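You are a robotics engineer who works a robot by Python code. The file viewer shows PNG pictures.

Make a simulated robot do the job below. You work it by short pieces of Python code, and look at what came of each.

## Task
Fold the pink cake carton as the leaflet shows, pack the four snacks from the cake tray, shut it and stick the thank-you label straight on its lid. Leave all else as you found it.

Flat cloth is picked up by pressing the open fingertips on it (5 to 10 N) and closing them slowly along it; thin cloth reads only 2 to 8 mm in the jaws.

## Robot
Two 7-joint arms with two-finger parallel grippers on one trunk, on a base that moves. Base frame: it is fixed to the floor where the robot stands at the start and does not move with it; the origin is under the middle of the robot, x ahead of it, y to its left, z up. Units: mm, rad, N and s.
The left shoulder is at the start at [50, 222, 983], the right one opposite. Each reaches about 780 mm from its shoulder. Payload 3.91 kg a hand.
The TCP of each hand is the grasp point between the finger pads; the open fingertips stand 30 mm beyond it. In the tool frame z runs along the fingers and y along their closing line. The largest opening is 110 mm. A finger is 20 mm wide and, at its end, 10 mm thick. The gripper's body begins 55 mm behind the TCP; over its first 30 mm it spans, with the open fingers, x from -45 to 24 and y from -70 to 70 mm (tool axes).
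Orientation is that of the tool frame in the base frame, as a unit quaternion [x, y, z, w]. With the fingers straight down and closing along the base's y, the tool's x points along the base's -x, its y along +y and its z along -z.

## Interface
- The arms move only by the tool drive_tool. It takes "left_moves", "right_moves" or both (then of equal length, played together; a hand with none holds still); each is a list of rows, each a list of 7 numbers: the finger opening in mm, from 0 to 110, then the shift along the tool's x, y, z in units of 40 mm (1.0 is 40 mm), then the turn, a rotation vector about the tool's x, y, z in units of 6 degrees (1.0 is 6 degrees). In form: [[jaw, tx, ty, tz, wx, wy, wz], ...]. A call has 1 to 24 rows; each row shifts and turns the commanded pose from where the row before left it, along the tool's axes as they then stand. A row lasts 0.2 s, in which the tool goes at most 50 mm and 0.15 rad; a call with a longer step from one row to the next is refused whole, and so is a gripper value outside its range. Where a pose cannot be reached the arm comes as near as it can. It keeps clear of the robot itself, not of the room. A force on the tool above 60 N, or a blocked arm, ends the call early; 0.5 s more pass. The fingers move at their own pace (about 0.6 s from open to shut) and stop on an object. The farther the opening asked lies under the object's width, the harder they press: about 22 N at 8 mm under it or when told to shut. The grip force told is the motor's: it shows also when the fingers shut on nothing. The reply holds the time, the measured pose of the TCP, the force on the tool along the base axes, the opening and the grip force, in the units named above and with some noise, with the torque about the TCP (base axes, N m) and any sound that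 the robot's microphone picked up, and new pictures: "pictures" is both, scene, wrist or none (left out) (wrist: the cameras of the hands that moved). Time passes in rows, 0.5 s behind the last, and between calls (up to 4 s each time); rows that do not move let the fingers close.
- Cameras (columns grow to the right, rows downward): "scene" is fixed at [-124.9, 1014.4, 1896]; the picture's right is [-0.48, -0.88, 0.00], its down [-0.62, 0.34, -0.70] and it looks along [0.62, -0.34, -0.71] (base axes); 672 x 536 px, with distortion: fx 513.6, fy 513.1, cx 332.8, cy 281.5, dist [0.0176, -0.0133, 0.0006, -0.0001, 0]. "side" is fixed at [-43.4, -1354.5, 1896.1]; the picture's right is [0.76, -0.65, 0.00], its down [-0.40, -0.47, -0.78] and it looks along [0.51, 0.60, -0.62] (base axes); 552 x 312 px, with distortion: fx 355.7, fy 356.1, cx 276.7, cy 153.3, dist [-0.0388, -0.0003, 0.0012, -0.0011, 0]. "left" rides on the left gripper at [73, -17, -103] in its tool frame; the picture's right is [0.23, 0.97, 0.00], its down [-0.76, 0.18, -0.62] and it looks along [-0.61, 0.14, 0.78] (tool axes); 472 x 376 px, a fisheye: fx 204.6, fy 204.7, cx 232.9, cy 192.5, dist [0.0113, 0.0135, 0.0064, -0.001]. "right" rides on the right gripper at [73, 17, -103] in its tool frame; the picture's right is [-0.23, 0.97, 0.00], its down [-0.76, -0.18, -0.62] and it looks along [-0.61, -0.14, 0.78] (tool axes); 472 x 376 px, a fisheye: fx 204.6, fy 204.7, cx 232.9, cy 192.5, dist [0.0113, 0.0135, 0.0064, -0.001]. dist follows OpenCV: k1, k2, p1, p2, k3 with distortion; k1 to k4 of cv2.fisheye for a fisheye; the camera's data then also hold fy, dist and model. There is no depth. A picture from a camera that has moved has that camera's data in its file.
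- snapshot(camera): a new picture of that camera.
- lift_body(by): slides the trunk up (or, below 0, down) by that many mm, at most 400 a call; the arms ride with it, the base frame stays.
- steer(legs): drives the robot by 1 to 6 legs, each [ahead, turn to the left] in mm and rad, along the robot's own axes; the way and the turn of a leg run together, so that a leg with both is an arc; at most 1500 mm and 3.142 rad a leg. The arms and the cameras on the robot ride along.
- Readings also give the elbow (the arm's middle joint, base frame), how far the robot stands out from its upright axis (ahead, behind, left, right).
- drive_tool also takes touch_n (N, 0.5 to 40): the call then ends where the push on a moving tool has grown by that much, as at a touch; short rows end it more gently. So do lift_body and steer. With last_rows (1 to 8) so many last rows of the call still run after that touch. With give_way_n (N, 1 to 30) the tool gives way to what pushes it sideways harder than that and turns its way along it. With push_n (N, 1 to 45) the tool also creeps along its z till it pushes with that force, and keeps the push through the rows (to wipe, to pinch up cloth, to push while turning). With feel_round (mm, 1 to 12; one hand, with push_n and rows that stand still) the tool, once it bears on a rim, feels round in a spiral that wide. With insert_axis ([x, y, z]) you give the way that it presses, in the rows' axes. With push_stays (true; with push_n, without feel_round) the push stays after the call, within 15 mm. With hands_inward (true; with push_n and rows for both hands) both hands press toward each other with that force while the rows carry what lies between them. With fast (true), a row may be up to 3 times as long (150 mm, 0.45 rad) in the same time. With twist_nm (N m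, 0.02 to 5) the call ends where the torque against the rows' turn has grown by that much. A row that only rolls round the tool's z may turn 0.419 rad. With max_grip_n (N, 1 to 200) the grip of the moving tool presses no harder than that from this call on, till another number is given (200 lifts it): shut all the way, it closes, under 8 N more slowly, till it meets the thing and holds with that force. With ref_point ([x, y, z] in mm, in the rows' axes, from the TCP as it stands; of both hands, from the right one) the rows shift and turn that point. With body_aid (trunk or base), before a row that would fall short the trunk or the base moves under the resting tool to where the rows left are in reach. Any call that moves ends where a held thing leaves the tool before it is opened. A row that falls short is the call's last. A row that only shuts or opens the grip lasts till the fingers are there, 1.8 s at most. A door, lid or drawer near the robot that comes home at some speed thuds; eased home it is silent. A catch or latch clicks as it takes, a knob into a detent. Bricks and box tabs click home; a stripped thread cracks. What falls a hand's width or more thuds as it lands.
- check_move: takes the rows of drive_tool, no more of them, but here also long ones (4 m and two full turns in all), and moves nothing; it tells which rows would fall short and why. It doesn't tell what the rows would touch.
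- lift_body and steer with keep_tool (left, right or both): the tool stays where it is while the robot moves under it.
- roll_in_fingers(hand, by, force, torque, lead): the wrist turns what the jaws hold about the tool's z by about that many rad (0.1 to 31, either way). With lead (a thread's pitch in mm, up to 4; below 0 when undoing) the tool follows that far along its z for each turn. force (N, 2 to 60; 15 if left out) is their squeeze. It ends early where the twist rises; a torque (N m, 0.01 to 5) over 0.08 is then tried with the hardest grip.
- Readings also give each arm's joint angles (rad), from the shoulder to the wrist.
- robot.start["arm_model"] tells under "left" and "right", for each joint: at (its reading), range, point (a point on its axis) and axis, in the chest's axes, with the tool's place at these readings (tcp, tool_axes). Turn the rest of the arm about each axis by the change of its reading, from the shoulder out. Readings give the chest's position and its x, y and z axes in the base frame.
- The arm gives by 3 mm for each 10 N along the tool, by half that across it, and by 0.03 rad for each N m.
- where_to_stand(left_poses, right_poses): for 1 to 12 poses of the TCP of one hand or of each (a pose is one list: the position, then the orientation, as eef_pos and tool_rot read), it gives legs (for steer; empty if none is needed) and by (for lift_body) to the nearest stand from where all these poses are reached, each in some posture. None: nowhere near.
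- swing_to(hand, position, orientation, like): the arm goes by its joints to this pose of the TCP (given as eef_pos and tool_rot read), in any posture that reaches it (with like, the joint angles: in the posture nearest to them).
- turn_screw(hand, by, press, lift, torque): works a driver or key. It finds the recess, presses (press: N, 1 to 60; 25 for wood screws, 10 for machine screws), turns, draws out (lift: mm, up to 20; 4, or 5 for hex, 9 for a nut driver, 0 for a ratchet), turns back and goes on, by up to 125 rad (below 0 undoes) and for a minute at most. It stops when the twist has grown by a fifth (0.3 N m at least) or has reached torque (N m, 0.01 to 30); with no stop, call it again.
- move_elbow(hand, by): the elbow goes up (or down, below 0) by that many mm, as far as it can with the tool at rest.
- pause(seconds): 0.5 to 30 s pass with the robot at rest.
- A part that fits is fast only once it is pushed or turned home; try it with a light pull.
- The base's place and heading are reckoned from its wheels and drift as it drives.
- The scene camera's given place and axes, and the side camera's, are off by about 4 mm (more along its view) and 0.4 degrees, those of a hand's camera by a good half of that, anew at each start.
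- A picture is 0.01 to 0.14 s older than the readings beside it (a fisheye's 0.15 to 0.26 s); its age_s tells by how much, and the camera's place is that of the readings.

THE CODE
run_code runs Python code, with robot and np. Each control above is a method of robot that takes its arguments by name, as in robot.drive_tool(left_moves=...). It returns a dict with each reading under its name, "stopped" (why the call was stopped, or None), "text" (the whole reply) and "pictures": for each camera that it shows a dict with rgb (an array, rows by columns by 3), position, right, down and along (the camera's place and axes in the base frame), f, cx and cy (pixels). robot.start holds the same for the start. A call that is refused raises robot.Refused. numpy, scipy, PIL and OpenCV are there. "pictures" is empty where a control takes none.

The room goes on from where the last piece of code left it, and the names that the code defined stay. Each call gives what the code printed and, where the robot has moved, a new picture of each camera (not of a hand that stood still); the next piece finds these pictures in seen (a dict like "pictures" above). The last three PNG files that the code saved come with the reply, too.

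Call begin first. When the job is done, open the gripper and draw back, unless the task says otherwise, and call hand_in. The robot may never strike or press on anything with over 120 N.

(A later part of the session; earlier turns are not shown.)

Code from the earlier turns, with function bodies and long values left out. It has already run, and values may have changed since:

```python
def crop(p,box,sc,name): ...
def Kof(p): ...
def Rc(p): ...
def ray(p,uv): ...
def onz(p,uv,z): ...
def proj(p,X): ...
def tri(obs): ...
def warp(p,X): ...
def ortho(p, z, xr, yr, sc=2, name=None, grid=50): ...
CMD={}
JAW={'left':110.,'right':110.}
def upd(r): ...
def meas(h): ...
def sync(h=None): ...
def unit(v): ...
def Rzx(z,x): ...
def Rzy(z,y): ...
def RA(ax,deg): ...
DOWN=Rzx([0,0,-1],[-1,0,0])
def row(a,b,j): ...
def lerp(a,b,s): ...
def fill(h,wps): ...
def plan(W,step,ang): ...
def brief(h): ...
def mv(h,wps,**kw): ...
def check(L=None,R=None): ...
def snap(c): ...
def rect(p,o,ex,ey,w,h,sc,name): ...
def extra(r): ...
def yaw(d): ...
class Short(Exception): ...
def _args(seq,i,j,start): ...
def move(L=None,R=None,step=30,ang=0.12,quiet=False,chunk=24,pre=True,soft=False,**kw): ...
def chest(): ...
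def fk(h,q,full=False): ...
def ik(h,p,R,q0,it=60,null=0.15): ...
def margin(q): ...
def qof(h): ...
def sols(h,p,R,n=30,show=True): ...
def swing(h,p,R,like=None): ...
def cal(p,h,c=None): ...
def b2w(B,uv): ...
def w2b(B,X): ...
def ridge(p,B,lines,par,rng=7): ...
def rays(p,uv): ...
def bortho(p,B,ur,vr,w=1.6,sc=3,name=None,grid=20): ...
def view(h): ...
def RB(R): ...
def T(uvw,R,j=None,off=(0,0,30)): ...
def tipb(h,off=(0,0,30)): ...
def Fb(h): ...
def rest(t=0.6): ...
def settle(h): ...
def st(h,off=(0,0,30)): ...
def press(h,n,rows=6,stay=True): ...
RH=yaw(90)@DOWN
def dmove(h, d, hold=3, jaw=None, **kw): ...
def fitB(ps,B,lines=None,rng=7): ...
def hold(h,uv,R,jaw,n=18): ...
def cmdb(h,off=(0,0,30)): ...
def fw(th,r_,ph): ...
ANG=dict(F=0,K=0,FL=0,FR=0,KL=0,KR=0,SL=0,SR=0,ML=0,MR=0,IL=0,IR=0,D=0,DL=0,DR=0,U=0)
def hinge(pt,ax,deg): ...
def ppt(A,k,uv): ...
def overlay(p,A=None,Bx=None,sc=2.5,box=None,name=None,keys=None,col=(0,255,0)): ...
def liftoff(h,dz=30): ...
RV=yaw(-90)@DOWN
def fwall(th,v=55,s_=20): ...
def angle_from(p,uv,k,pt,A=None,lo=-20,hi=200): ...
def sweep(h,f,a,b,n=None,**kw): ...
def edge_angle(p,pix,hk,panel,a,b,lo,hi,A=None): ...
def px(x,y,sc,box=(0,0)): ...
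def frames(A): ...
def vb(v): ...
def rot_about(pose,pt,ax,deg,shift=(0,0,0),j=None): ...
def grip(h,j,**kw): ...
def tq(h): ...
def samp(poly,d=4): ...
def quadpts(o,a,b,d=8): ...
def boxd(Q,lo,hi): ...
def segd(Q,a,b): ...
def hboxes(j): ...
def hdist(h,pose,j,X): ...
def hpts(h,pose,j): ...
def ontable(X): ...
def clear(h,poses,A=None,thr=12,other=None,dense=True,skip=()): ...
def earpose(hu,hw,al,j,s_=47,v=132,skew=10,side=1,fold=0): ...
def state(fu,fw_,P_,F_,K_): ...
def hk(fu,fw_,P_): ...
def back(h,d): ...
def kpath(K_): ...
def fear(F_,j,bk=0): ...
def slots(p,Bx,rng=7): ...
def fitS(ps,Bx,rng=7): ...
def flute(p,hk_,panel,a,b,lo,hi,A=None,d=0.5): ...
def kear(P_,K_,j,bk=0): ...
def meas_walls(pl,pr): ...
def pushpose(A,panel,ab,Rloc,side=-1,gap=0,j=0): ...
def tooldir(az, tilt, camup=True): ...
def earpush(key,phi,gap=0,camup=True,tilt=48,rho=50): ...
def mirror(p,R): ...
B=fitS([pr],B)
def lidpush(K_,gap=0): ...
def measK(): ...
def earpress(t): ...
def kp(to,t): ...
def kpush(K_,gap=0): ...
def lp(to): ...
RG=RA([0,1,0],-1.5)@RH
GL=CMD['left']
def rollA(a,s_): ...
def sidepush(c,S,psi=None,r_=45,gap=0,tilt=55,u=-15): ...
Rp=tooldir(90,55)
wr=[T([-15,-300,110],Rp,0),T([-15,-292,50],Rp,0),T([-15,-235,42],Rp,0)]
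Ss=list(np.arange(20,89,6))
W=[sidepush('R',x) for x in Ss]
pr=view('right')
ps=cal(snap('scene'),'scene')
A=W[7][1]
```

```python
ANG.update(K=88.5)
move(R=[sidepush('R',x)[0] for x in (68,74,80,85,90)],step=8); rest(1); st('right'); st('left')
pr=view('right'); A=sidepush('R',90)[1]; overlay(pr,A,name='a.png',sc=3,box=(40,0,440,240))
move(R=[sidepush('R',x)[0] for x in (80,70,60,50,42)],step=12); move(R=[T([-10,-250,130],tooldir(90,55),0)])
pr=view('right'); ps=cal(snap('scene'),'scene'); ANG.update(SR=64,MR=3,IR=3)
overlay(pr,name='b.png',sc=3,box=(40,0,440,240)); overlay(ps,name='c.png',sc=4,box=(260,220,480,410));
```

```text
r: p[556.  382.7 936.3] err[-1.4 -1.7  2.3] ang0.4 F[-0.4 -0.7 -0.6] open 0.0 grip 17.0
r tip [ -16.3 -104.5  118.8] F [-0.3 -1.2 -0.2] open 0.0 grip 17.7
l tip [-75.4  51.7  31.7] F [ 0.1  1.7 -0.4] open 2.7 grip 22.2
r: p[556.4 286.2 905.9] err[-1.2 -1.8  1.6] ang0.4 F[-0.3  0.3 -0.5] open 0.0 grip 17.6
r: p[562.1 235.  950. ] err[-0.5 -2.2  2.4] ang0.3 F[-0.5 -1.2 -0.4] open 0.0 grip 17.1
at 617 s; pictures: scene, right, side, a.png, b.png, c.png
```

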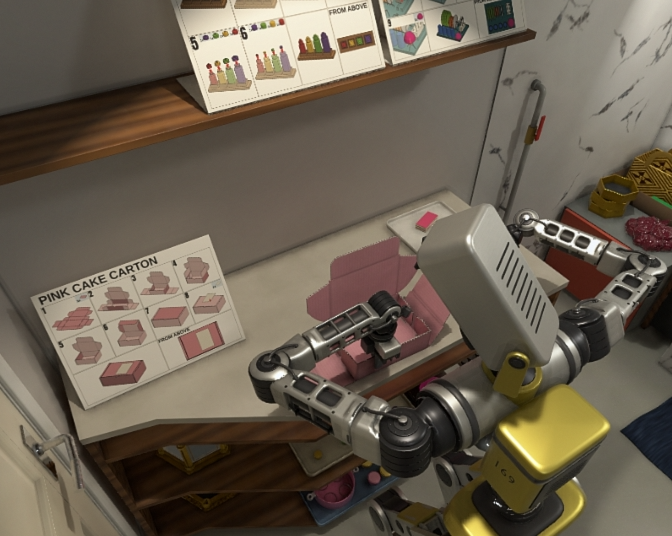

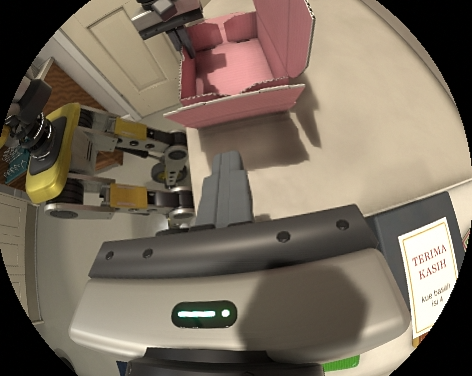

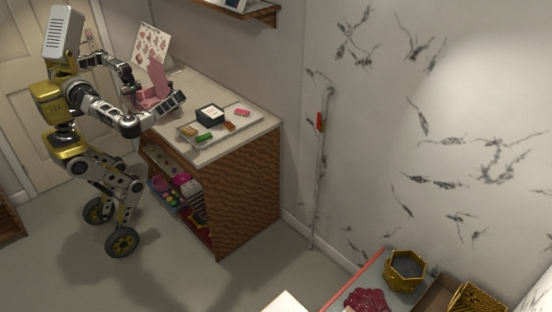

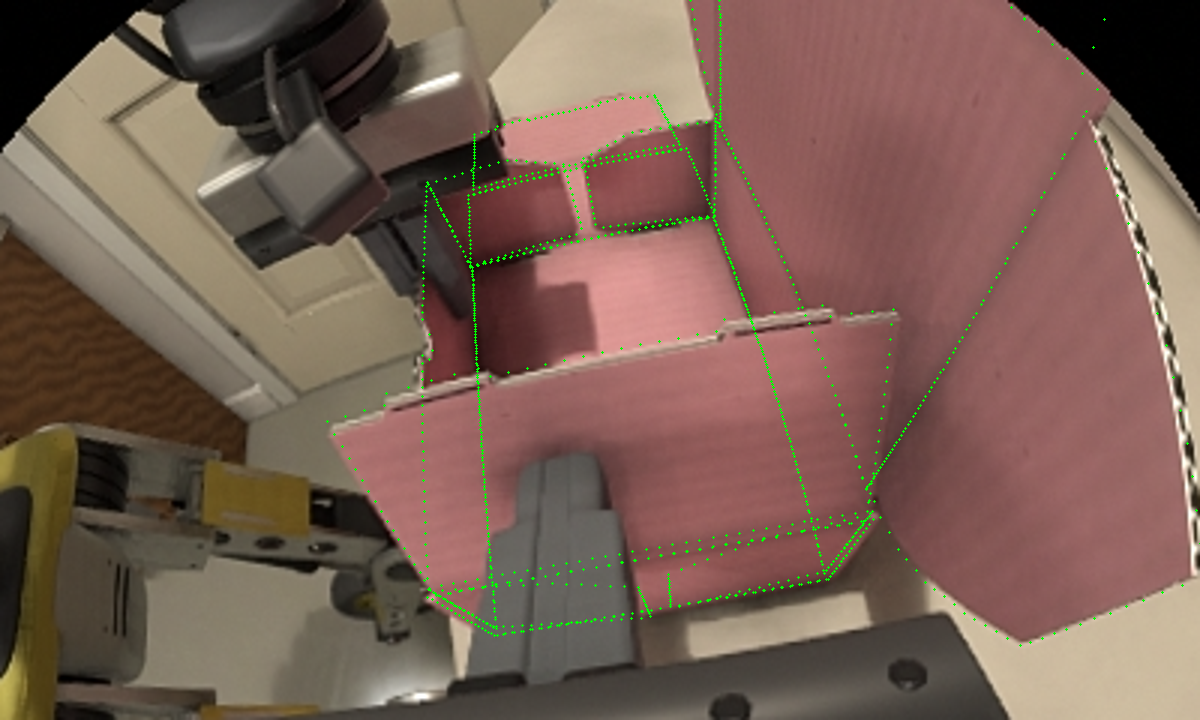

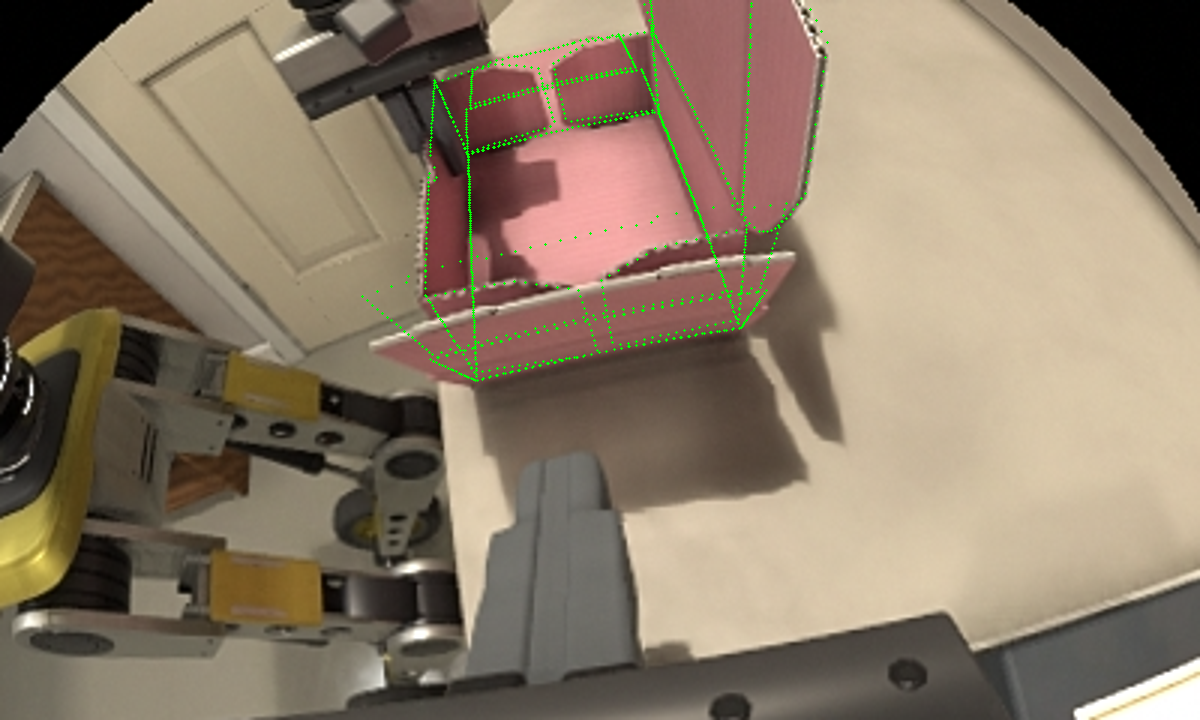

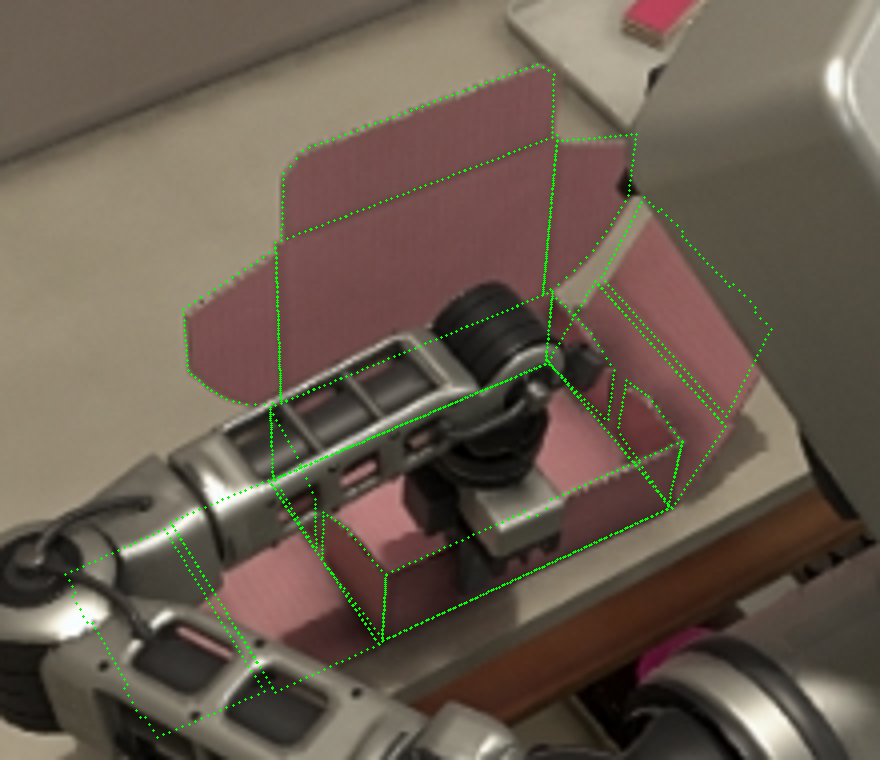

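```python
ANG.update(SR=59,MR=2,IR=2,K=88.7)
grip('left',30)
wl=[T([-75,50,105],RG,30),T([-40,200,150],tooldir(-90,30),0),T([-15,300,120],tooldir(-90,55),0)]
clear('left',wl,thr=12); move(L=wl)
RG2=RA([0,1,0],-1.5)@RV
wr=[T([-40,-200,190],tooldir(90,35),30),T([-76,-50,160],RG2,30),T([-76,-50,100],RG2,30)]
clear('right',wr+[T([-75,-50,30],RG2,30)],thr=12,other=True); move(R=wr); rest(); sync('right')
move(R=[T([-75,-50,30],RG2,30)],step=12); grip('right',0); GR=CMD['right']
move(R=[rot_about(GR,(0,-113,1),(1,0,0),a) for a in (3,6,9,12,14)],step=8); rest(1); print(tq('right'))
A=rollA(14,-1);A['SL']=-2
pl=view('left'); ps=cal(snap('scene'),'scene'); overlay(pl,A,name='a.png',sc=3,box=(40,0,440,240)); overlay(ps,A,name='b.png',sc=4,box=(260,220,480,410));
```

```text
l tip [-75.5  51.5  31.6] F [ 0.5  0.7 -0.7] open 30.1 grip 0.0
left clear: ok
l: p[556.2 838.3 942.4] err[-0.6  2.   4.8] ang0.6 F[-0.6  0.5  1.3] open 0.1 grip 17.1
right clear: ok
r: p[495.  460.4 931.5] err[-0.5 -1.2  1.1] ang0.4 F[-0.4 -0.4 -0.2] open 30.0 grip 0.1
r: p[495.2 461.9 862.4] err[-1.3  0.3  2. ] ang0.1 F[-0.8  0.6  0.8] open 30.0 grip 0.0
r tip [-76.3 -49.8  31.8] F [-0.2  0.1  0.5] open 2.9 grip 22.0
r: p[495.7 443.9 873.5] err[-0.8 -1.6 -0.4] ang0.4 F[-0.2 -0.2  0.5] open 2.9 grip 22.1
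[-0.09, -0.07, 0.03]
at 630 s; pictures: scene, right, left, side, a.png, b.png
```

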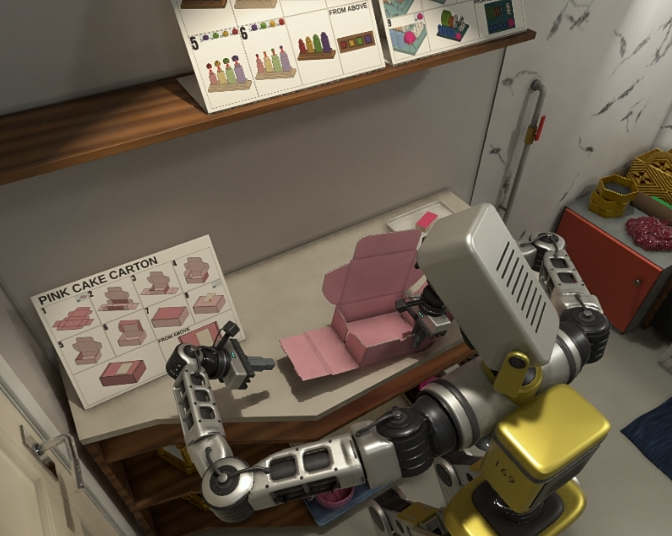

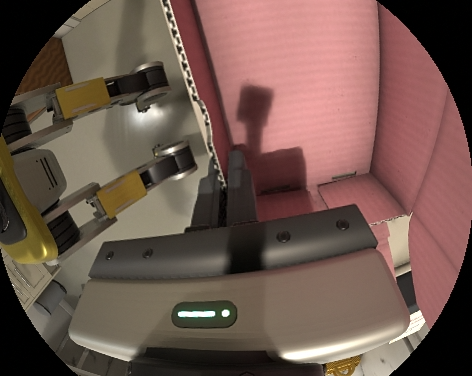

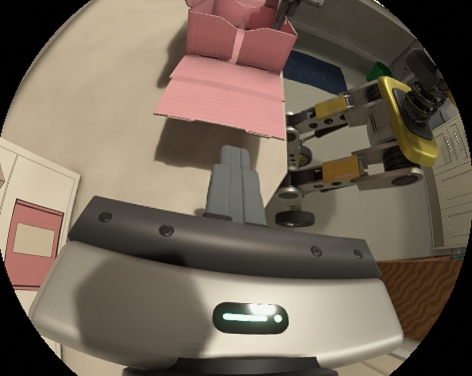

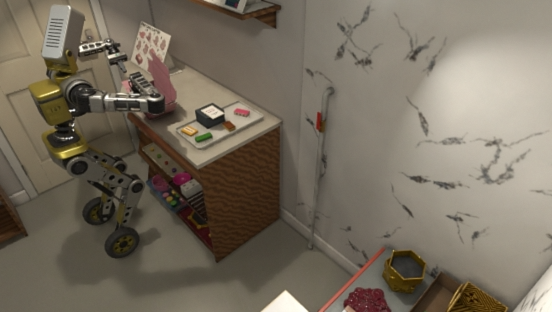

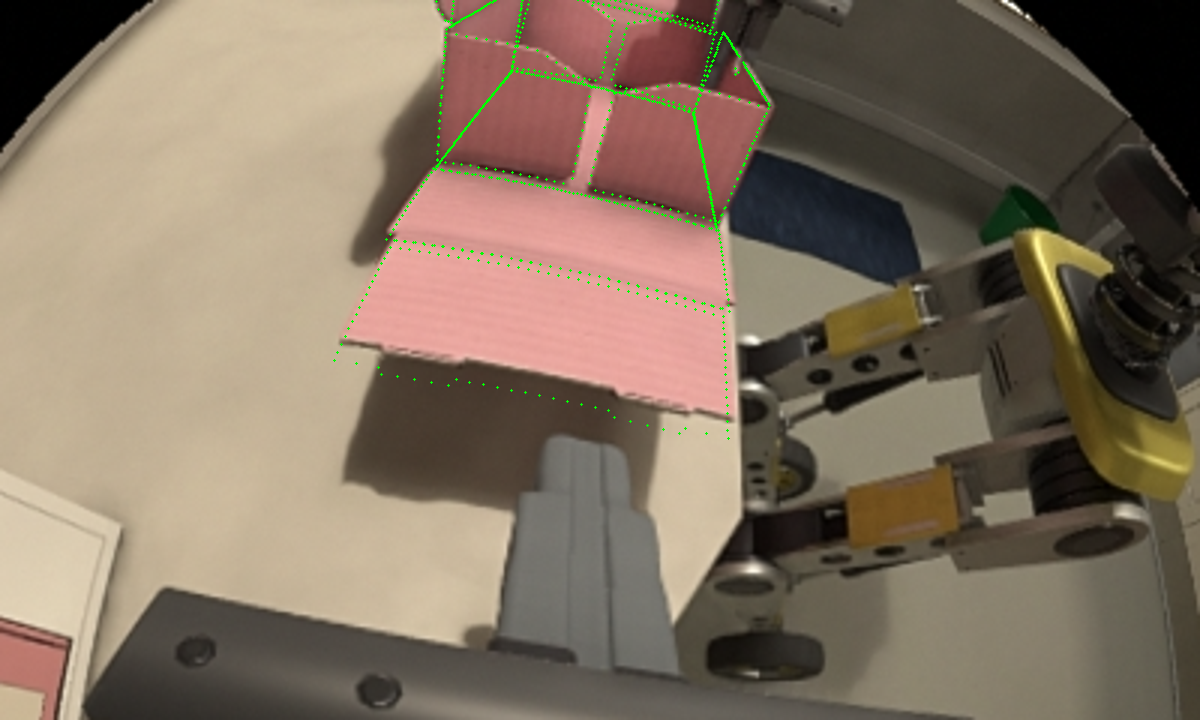

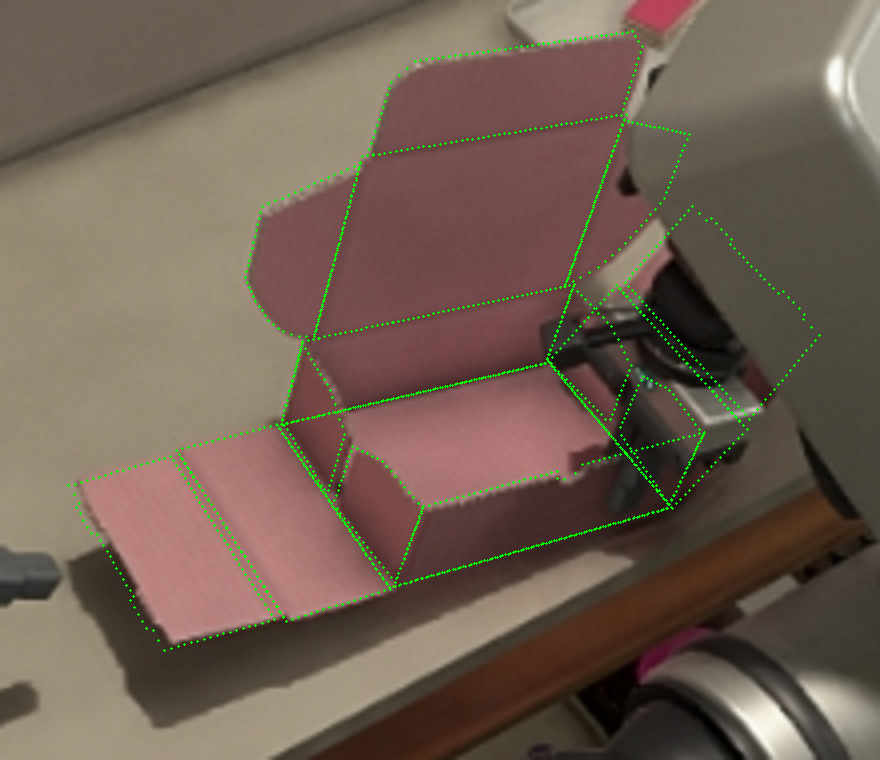

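```python
Rp=tooldir(-90,55)
wl=[T([-15,292,50],Rp,0),T([-15,235,42],Rp,0)]
Ss=list(np.arange(20,87,6))+[90];W=[sidepush('L',x) for x in Ss]
clear('left',wl,A,thr=20,other=True);clear('left',[w[0] for w in W],[w[1] for w in W],thr=15,other=(GR[0],GR[1],0))
rest(); sync('left'); move(L=wl,step=15)
move(R=[rot_about(GR,(0,-113,1),(1,0,0),a) for a in (12,9,6,3,0)],step=8)
move(L=[w[0] for w in W],step=10); rest(1); st('left'); st('right')
pl=view('left'); overlay(pl,W[-1][1],name='a.png',sc=3,box=(40,0,440,240))
move(L=[sidepush('L',x)[0] for x in (80,70,60,50,42)],step=12); move(L=[T([-10,250,130],tooldir(-90,55),0)])
ANG.update(SL=59,ML=2,IL=2)
pl=view('left'); ps=cal(snap('scene'),'scene'); overlay(pl,name='b.png',sc=3,box=(40,0,440,240)); overlay(ps,name='c.png',sc=4,box=(260,220,480,410));
```

```text
left clear: f+-IL 14.3 @1 | f--IL 15.4 @1
left clear: f+-IL -0.4 @0 | f--IL -0.3 @0
l: p[558.3 768.9 856.1] err[ 1.5 -2.4 -3.5] ang0.3 F[ 0.4 -0.1  0.2] open 0.1 grip 16.9
r: p[494.4 461.7 860.7] err[-2.1  0.1  0.3] ang0.2 F[-0.4 -0.2  0.2] open 2.9 grip 22.2
l: p[556.9 638.1 930.7] err[-0.1 -0.9 -3.3] ang0.2 F[0. 1. 0.] open 0.1 grip 17.0
l tip [-15.2 101.9 113.3] F [ 0.2  1.5 -0.4] open 0.1 grip 16.9
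r tip [-75.7 -51.4  32.1] F [-0.7 -1.8 -0.3] open 2.9 grip 22.6
l: p[556.5 734.9 900.7] err[-0.4 -0.5 -3.6] ang0.3 F[-0.7  0.  -0.5] open 0.1 grip 17.3
l: p[561.6 786.5 943.6] err[-0.2  0.2 -4. ] ang0.3 F[ 0.8 -0.1 -0.1] open 0.1 grip 17.6
at 645 s; pictures: scene, right, left, side, a.png, b.png, c.png
```

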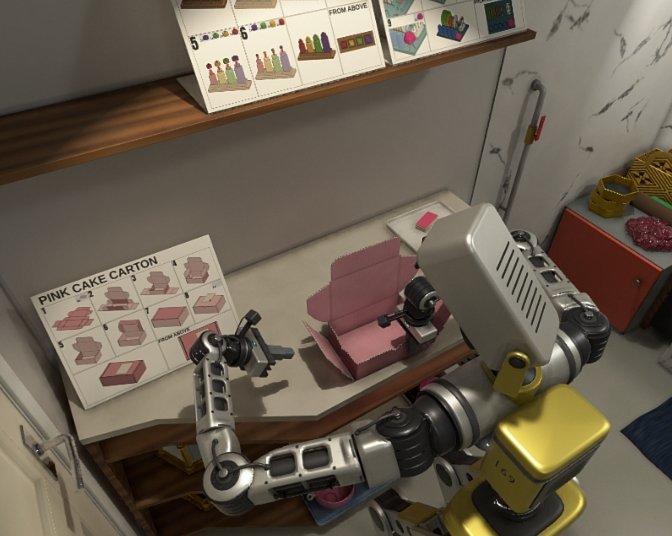

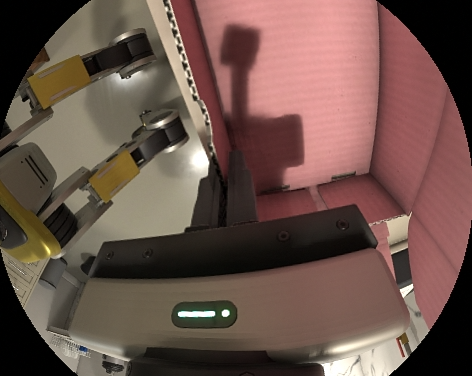

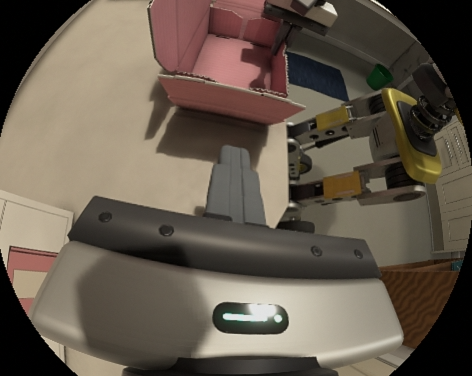

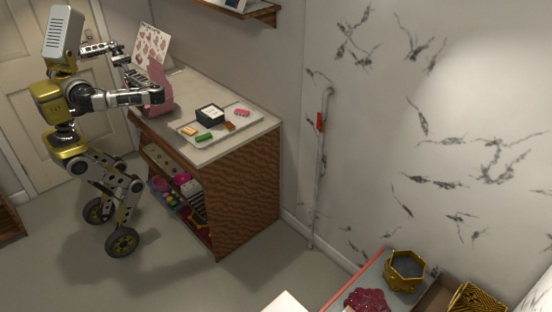

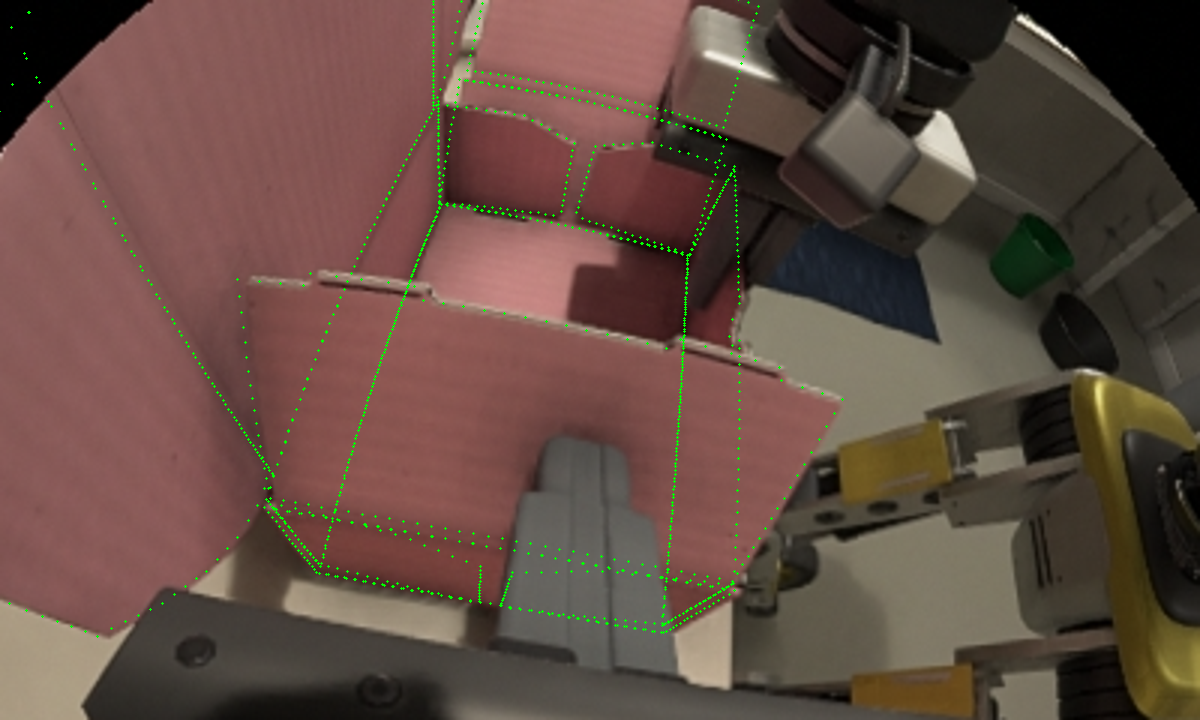

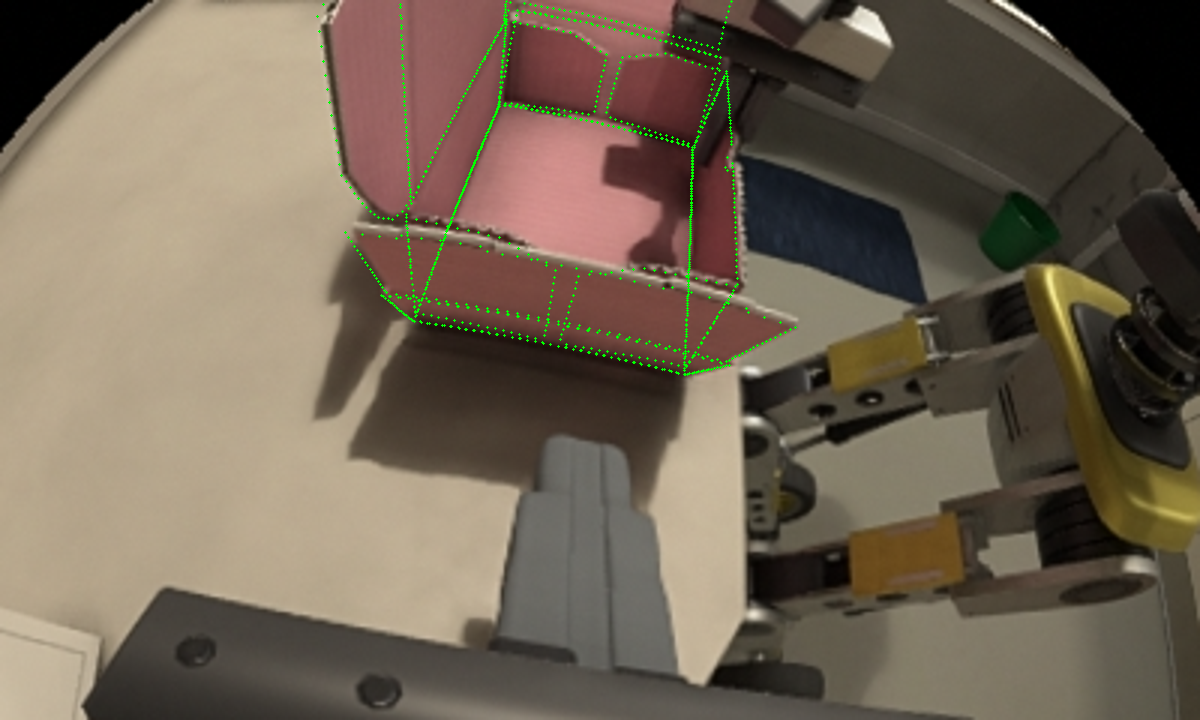

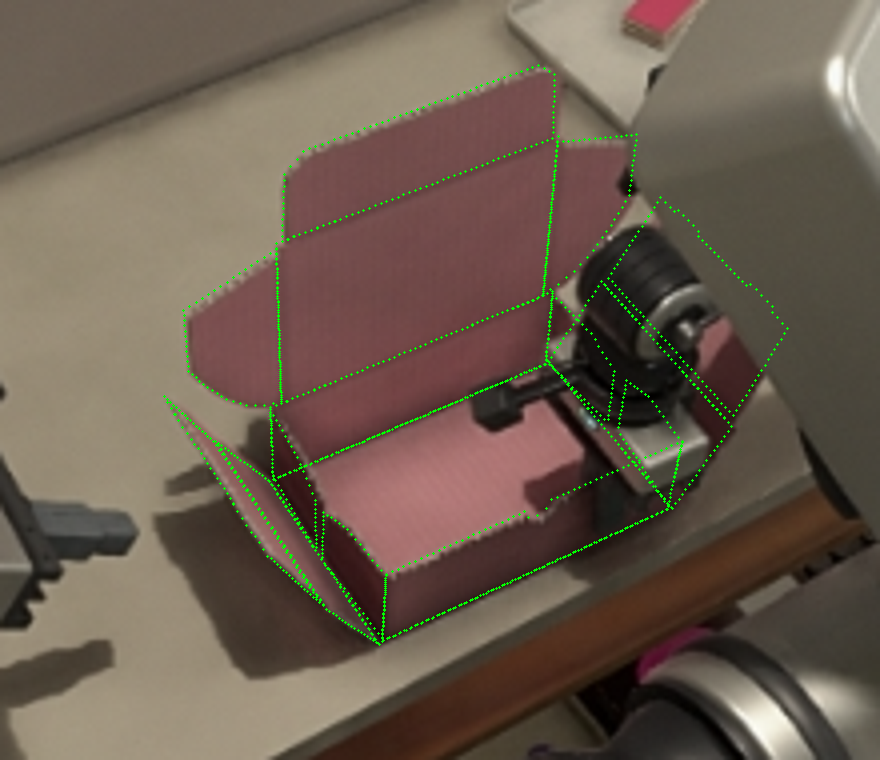

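```python
def rollover(c,S,psi,tau,j=None,r_=50,gap=0,ogap=1.0,u=0,split=0.5):
    s_=1 if c=='L' else -1
    A=dict(ANG);A['S'+c]=S;A['M'+c]=psi*split;A['I'+c]=psi*(1-split)
    Rl=RA([-s_,0,0],tau)@DOWN; yo=Rl[:,1]*s_          # yo: from inner to outer finger
    M=frames(A)['I'+c];n=-M[:3,2];cp=ppt(A,'I'+c,(u,s_*(193+r_)))+n*(1+gap)
    d=min(0,(-9*yo)@n);k=-9*yo*(1/(1+np.exp(((-9*yo)@n)/1.5)));k=k+n*(d-k@n)
    pin=cp-k
    if j is None: j=(114+ogap-pin[1]*s_)/np.cos(np.radians(tau))
    return T(pin+yo*j/2,Rl,float(j)),A
def ro_path(c):
    W=[rollover(c,59,4,45,66,gap=8)]
    for S in (59,65,72,79,85,90): W.append(rollover(c,S,np.interp(S,[59,90],[4,20]),np.interp(S,[59,90],[45,32]),66))
    for ps_ in (30,40,50,60,70,80,90): W.append(rollover(c,90,ps_,np.interp(ps_,[20,50],[32,20]),66))
    W2=[rollover(c,90,ps_,np.interp(ps_,[90,120,150,172],[20,15,6,0]),ogap=np.interp(ps_,[90,110],[4,0.5])) for ps_ in (100,110,118,126,133,140,146,152,158,164,170)]
    return W,W2
W,W2=ro_path('L')
print([round(w[0][2],1) for w in W2])
HR=T([0,-50,2],DOWN,40)
clear('left',[w[0] for w in W+W2],[w[1] for w in W+W2],thr=15,other=HR)
grip('right',30)
wr=[T([-75,-50,105],RG2,30),T([-30,-50,115],yaw(-40)@DOWN,40),T([0,-50,100],DOWN,40)]
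clear('right',wr+[T([0,-50,5],DOWN,40)],thr=15,other=True); move(R=wr)
pr=view('right'); B=fitS([pr],B); overlay(pr,name='a.png',sc=2.5)
w0=W[0][0]; b0=(w0[0]-w0[1][:,2]*50,w0[1],66)
clear('left',[b0,w0],thr=15,other=True); check(L=[b0]+[w[0] for w in W+W2])
```

```text
[59.9, 55.9, 53.1, 49.1, 45.1, 40.5, 36.3, 31.8, 27.1, 22.2, 17.1]
left clear: f--IL 0.6 @1 | f+-KL -0.4 @22 | f+-FL -0.4 @24 | f+-SL 1.5 @19 | f+-ML 2.0 @24 | f+-IL 7.9 @24 | f--ML 9.2 @24
r tip [-75.8 -51.   32.1] F [-0.7 -0.7  0.6] open 29.6 grip 0.0
right clear: f+-F 14.4 @0 | f--F 14.9 @0 | f+-base 4.0 @3 | f--base 4.0 @3 | f+-table 5.0 @3 | f--table 5.0 @3
r: p[570.3 460.6 930. ] err[-2.  -1.2 -0.4] ang0.0 F[0.5 0.6 0. ] open 39.9 grip 0.1
slots [(1, 1), (-1, 1), (-1, -1)] res 0.35 [570.3 509.8] -0.0008
left clear: f--IL 9.8 @1
Traceback (most recent call last):
  File "code75", line 26, in <module>
    clear('left',[b0,w0],thr=15,other=True); check(L=[b0]+[w[0] for w in W+W2])
                                             ~~~~~^^^^^^^^^^^^^^^^^^^^^^^^^^^^^
  File "code6", line 83, in check
    r=robot.check_move(**args); print(r['text']); return r
Refused: the rows must be a list of 1 to 24 entries
at 651 s; pictures: scene, right, side, a.png
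```

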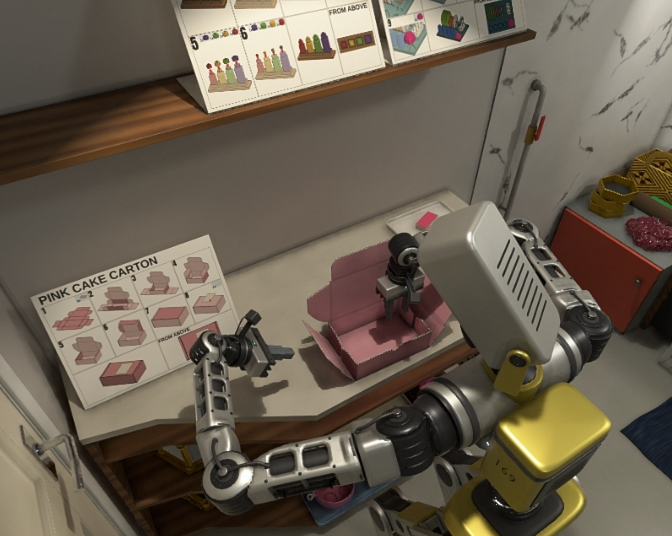

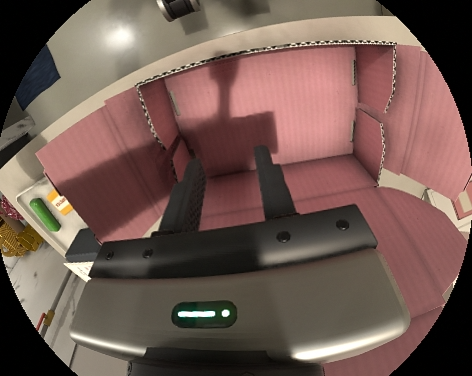

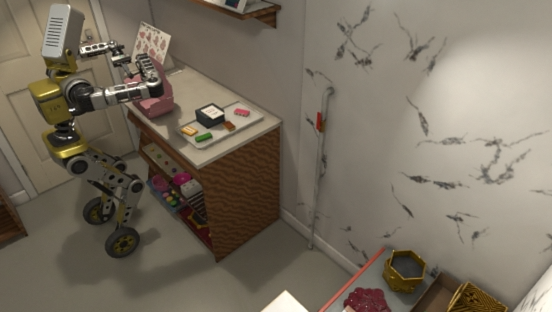

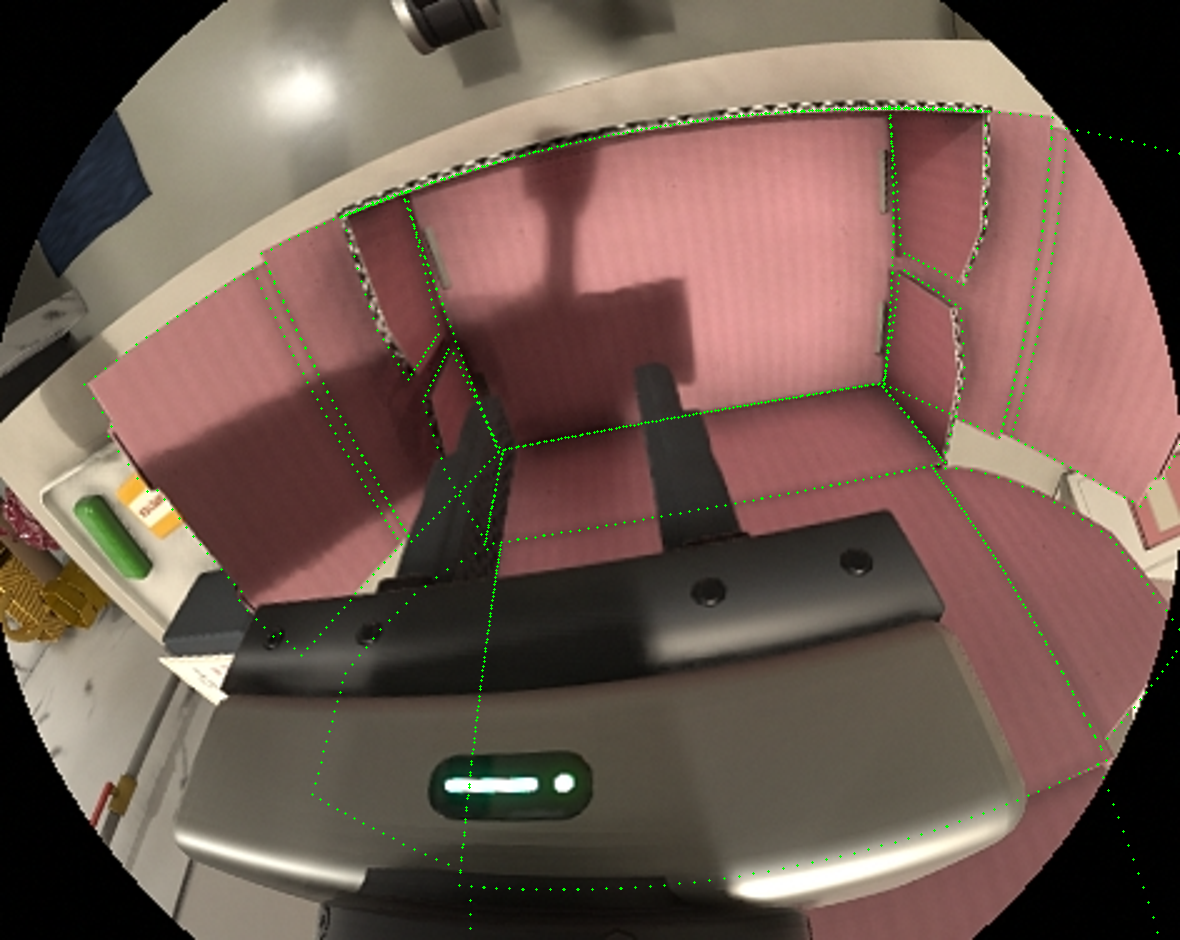

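```python
hold('right',(0,-50),DOWN,40,18)
W,W2=ro_path('L'); w0=W[0][0]; b0=(w0[0]-w0[1][:,2]*50,w0[1],66)
check(L=[b0]+[w[0] for w in (W+W2)[::2]])
move(L=[b0]); rest(); sync('left'); move(L=[w0],step=15)
move(L=[w[0] for w in W[1:]],step=8); rest(1); st('left'); st('right')
pl=view('left'); pr=view('right'); A=W[-1][1]
KL_=['base','SL','ML','IL','F','K']
overlay(pl,A,name='a.png',sc=3,box=(40,0,440,240),keys=KL_); overlay(pr,A,name='b.png',sc=4,box=(200,0,472,240),keys=KL_);
```

```text
[]
r tip [ -0.1 -50.8   2.3] F [-3.  -3.5 17.1] open 39.5 grip 0.1
every row is in reach
l: p[569.7 782.1 932.7] err[-0.8  1.2 -4.7] ang0.3 F[ 0.7 -0.4  0.3] open 65.8 grip 0.1
l: p[571.5 745.7 902.2] err[1.1 0.2 0.1] ang0.3 F[-0.2 -0.5  0.2] open 65.8 grip 0.1
l: p[569.6 609.8 898.4] err[-0.7 -1.   0.9] ang0.3 F[1.1 0.6 1.8] open 66.1 grip 0.0
l tip [-1.  89.5 69.8] F [0.7 1.3 0.8] open 66.1 grip 0.1
r tip [  0.1 -50.7   2.3] F [-2.2 -5.1 17.9] open 39.3 grip 0.1
at 670 s; pictures: scene, right, left, side, a.png, b.png
```

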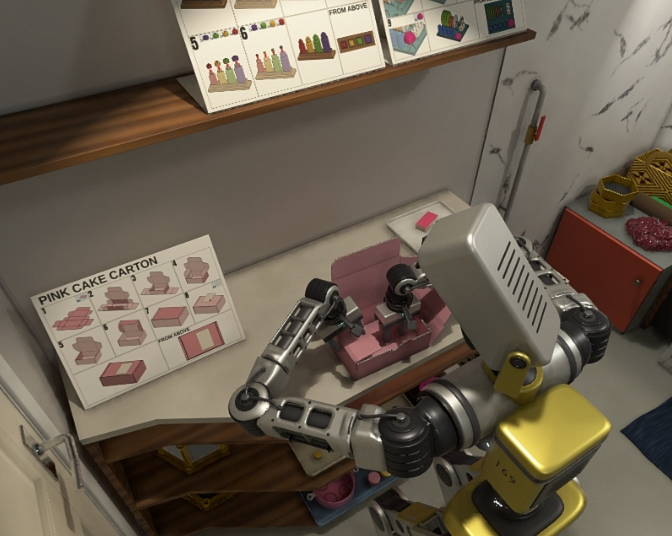

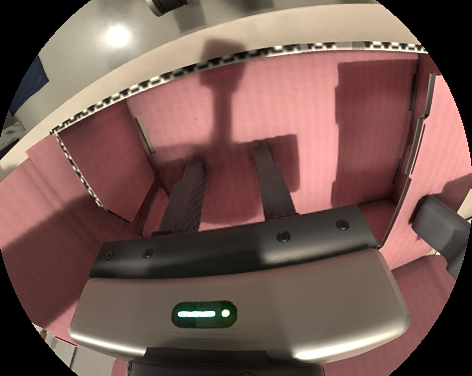

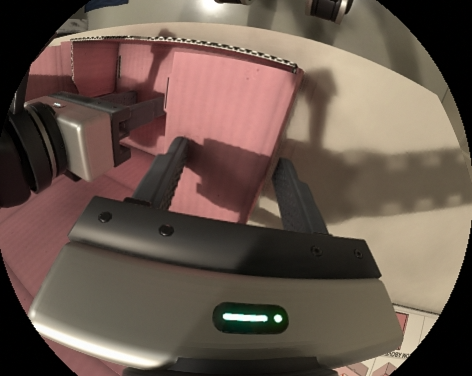

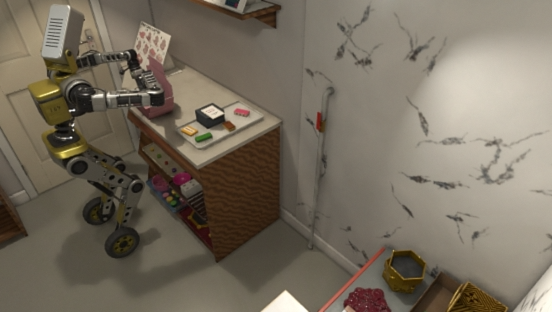

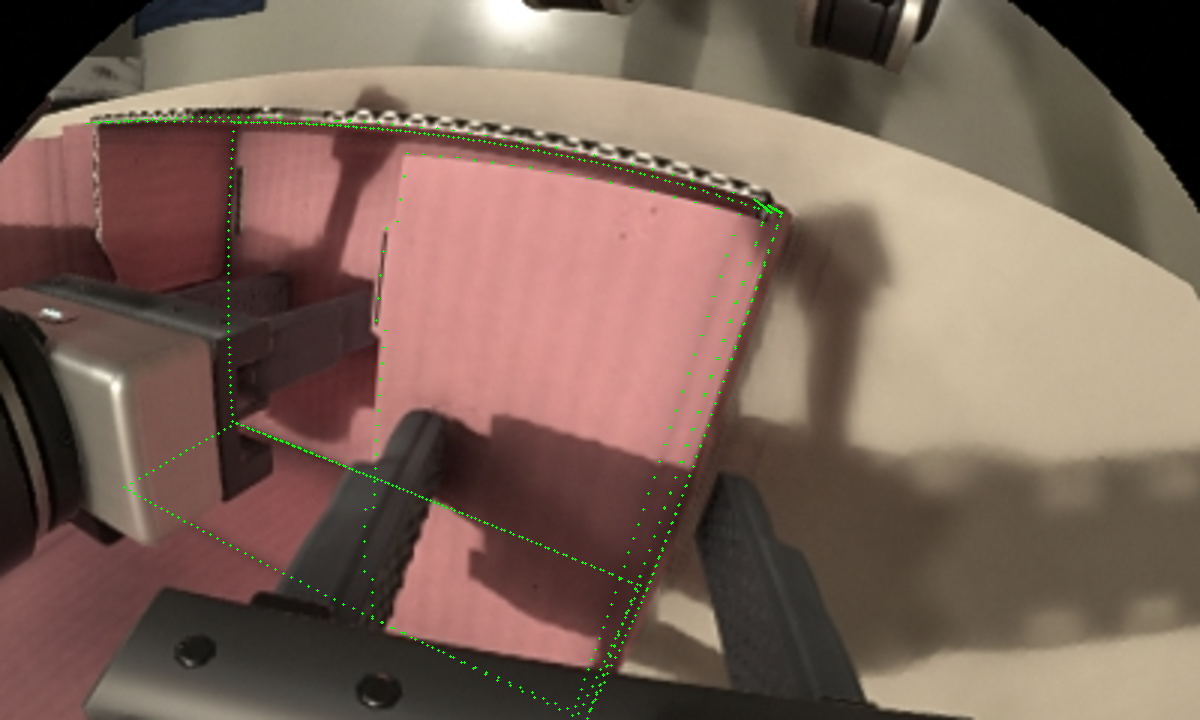

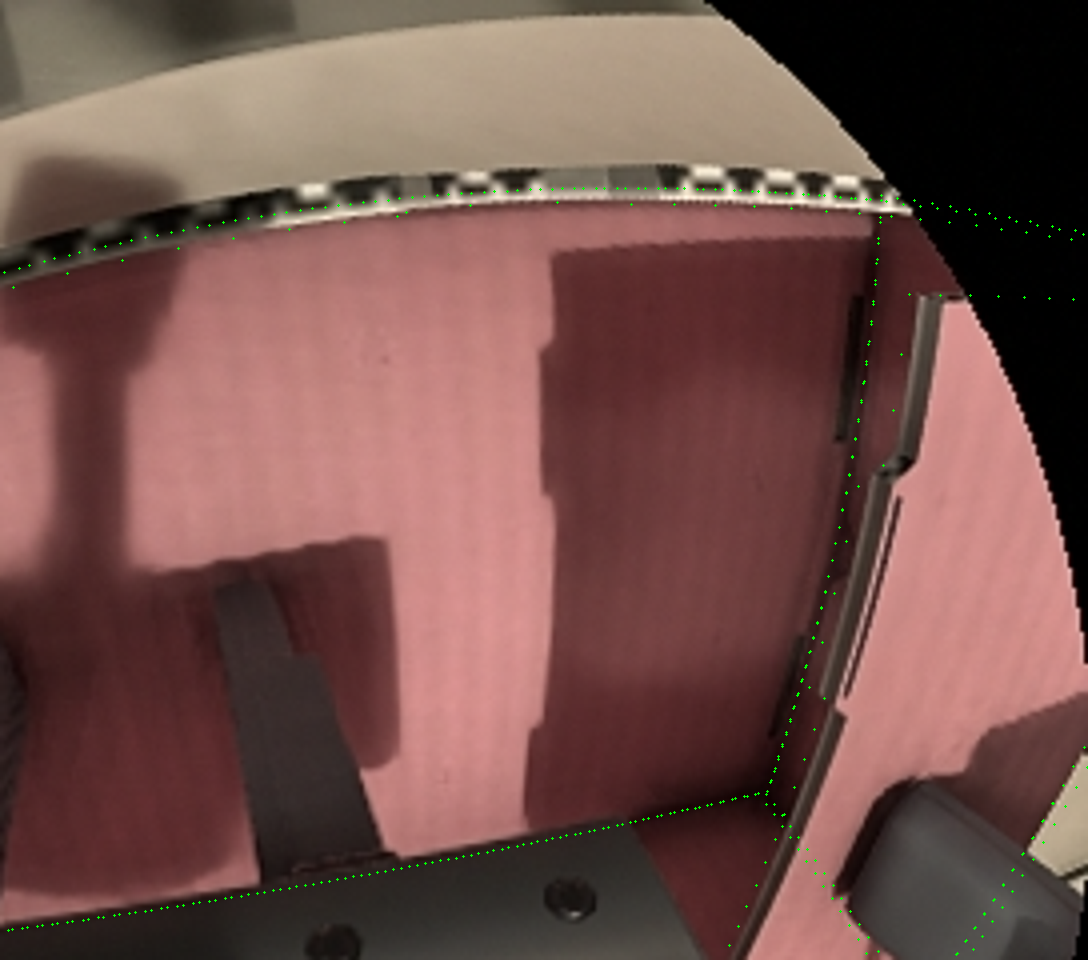

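```python
def rosteps(h,W2):
    for w,A in W2:
        r=mv(h,[(w[0],w[1],None),(None,None,w[2]),(None,None),(None,None)],quiet=True,step=8,ang=0.08)
        print(round(A['M'+h[0].upper()]+A['I'+h[0].upper()]),end=' '); st(h)
rosteps('left',W2[:8])
pl=view('left'); pr=view('right'); A=W2[7][1]
overlay(pl,A,name='a.png',sc=4,box=(80,0,380,240),keys=KL_); overlay(pr,A,name='b.png',sc=4,box=(200,0,472,240),keys=KL_);
```

```text
100 l tip [-0.6 86.8 62.5] F [-0.5  1.7  3.2] open 60.1 grip 0.2
110 l tip [ 0.2 87.7 57.9] F [-0.2  3.6  3.2] open 57.6 grip 2.0
118 l tip [-0.4 89.6 50.3] F [0.2 4.1 3.8] open 53.8 grip 1.5
126 l tip [-1.1 95.  44.7] F [0.3 9.  2.2] open 42.1 grip 6.1
133 l tip [-0.3 92.7 41.8] F [-0.4  3.1  3.7] open 45.5 grip 3.2
  >> ['stopped in row 4 (left hand): the held thing left the tool; the commanded pose is now the measured one']
Traceback (most recent call last):
  File "code77", line 6, in <module>
    rosteps('left',W2[:8])
    ~~~~~~~^^^^^^^^^^^^^^^
  File "code77", line 4, in rosteps
    r=mv(h,[(w[0],w[1],None),(None,None,w[2]),(None,None),(None,None)],quiet=True,step=8,ang=0.08)
  File "code6", line 75, in mv
    def mv(h,wps,**kw): return move(**{h[0].upper():wps},**kw)
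                               ~~~~^^^^^^^^^^^^^^^^^^^^^^^^^^^
  File "code12", line 28, in move
    if bad or not soft: raise Short('stopped')
                        ^^^^^^^^^^^^^^^^^^^^^^
Short: stopped
at 677 s; pictures: scene, left, side
```

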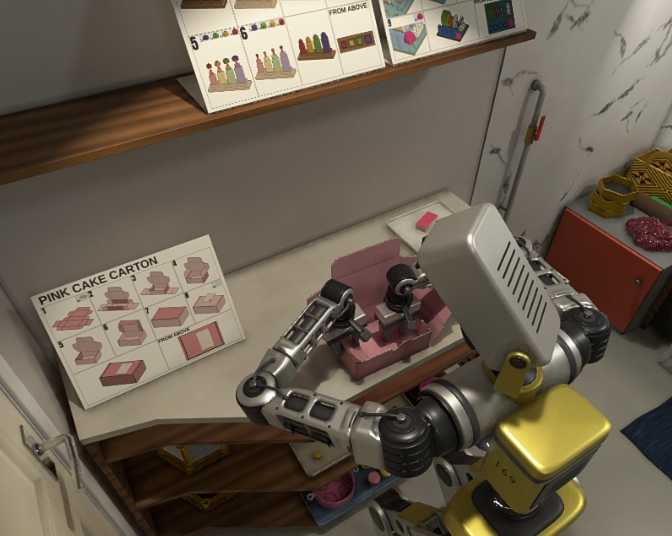

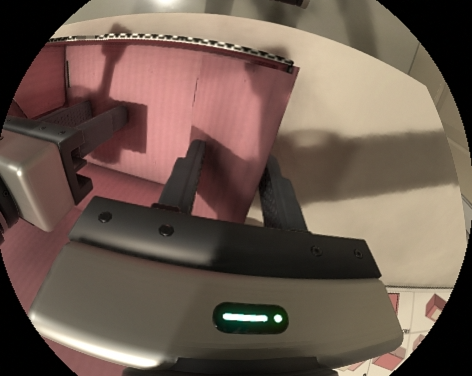

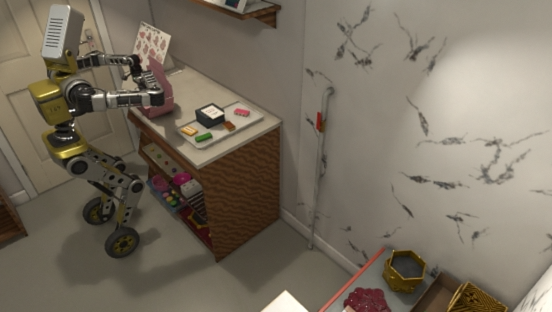

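```python
rest(1); st('left'); st('right'); print(JAW)
pl=view('left'); pr=view('right'); A=W2[5][1]
overlay(pl,A,name='a.png',sc=4,box=(80,0,380,240),keys=KL_); overlay(pr,A,name='b.png',sc=4,box=(200,0,472,240),keys=KL_);
```

```text
l tip [-1.5 94.2 39.1] F [-1.3  0.7  0.2] open 41.1 grip 2.6
r tip [  0.2 -50.7   2.3] F [-1.9 -3.4 18.2] open 39.3 grip 0.0
{'left': 40.52521343212962, 'right': 40}
at 679 s; pictures: scene, side, a.png, b.png
```

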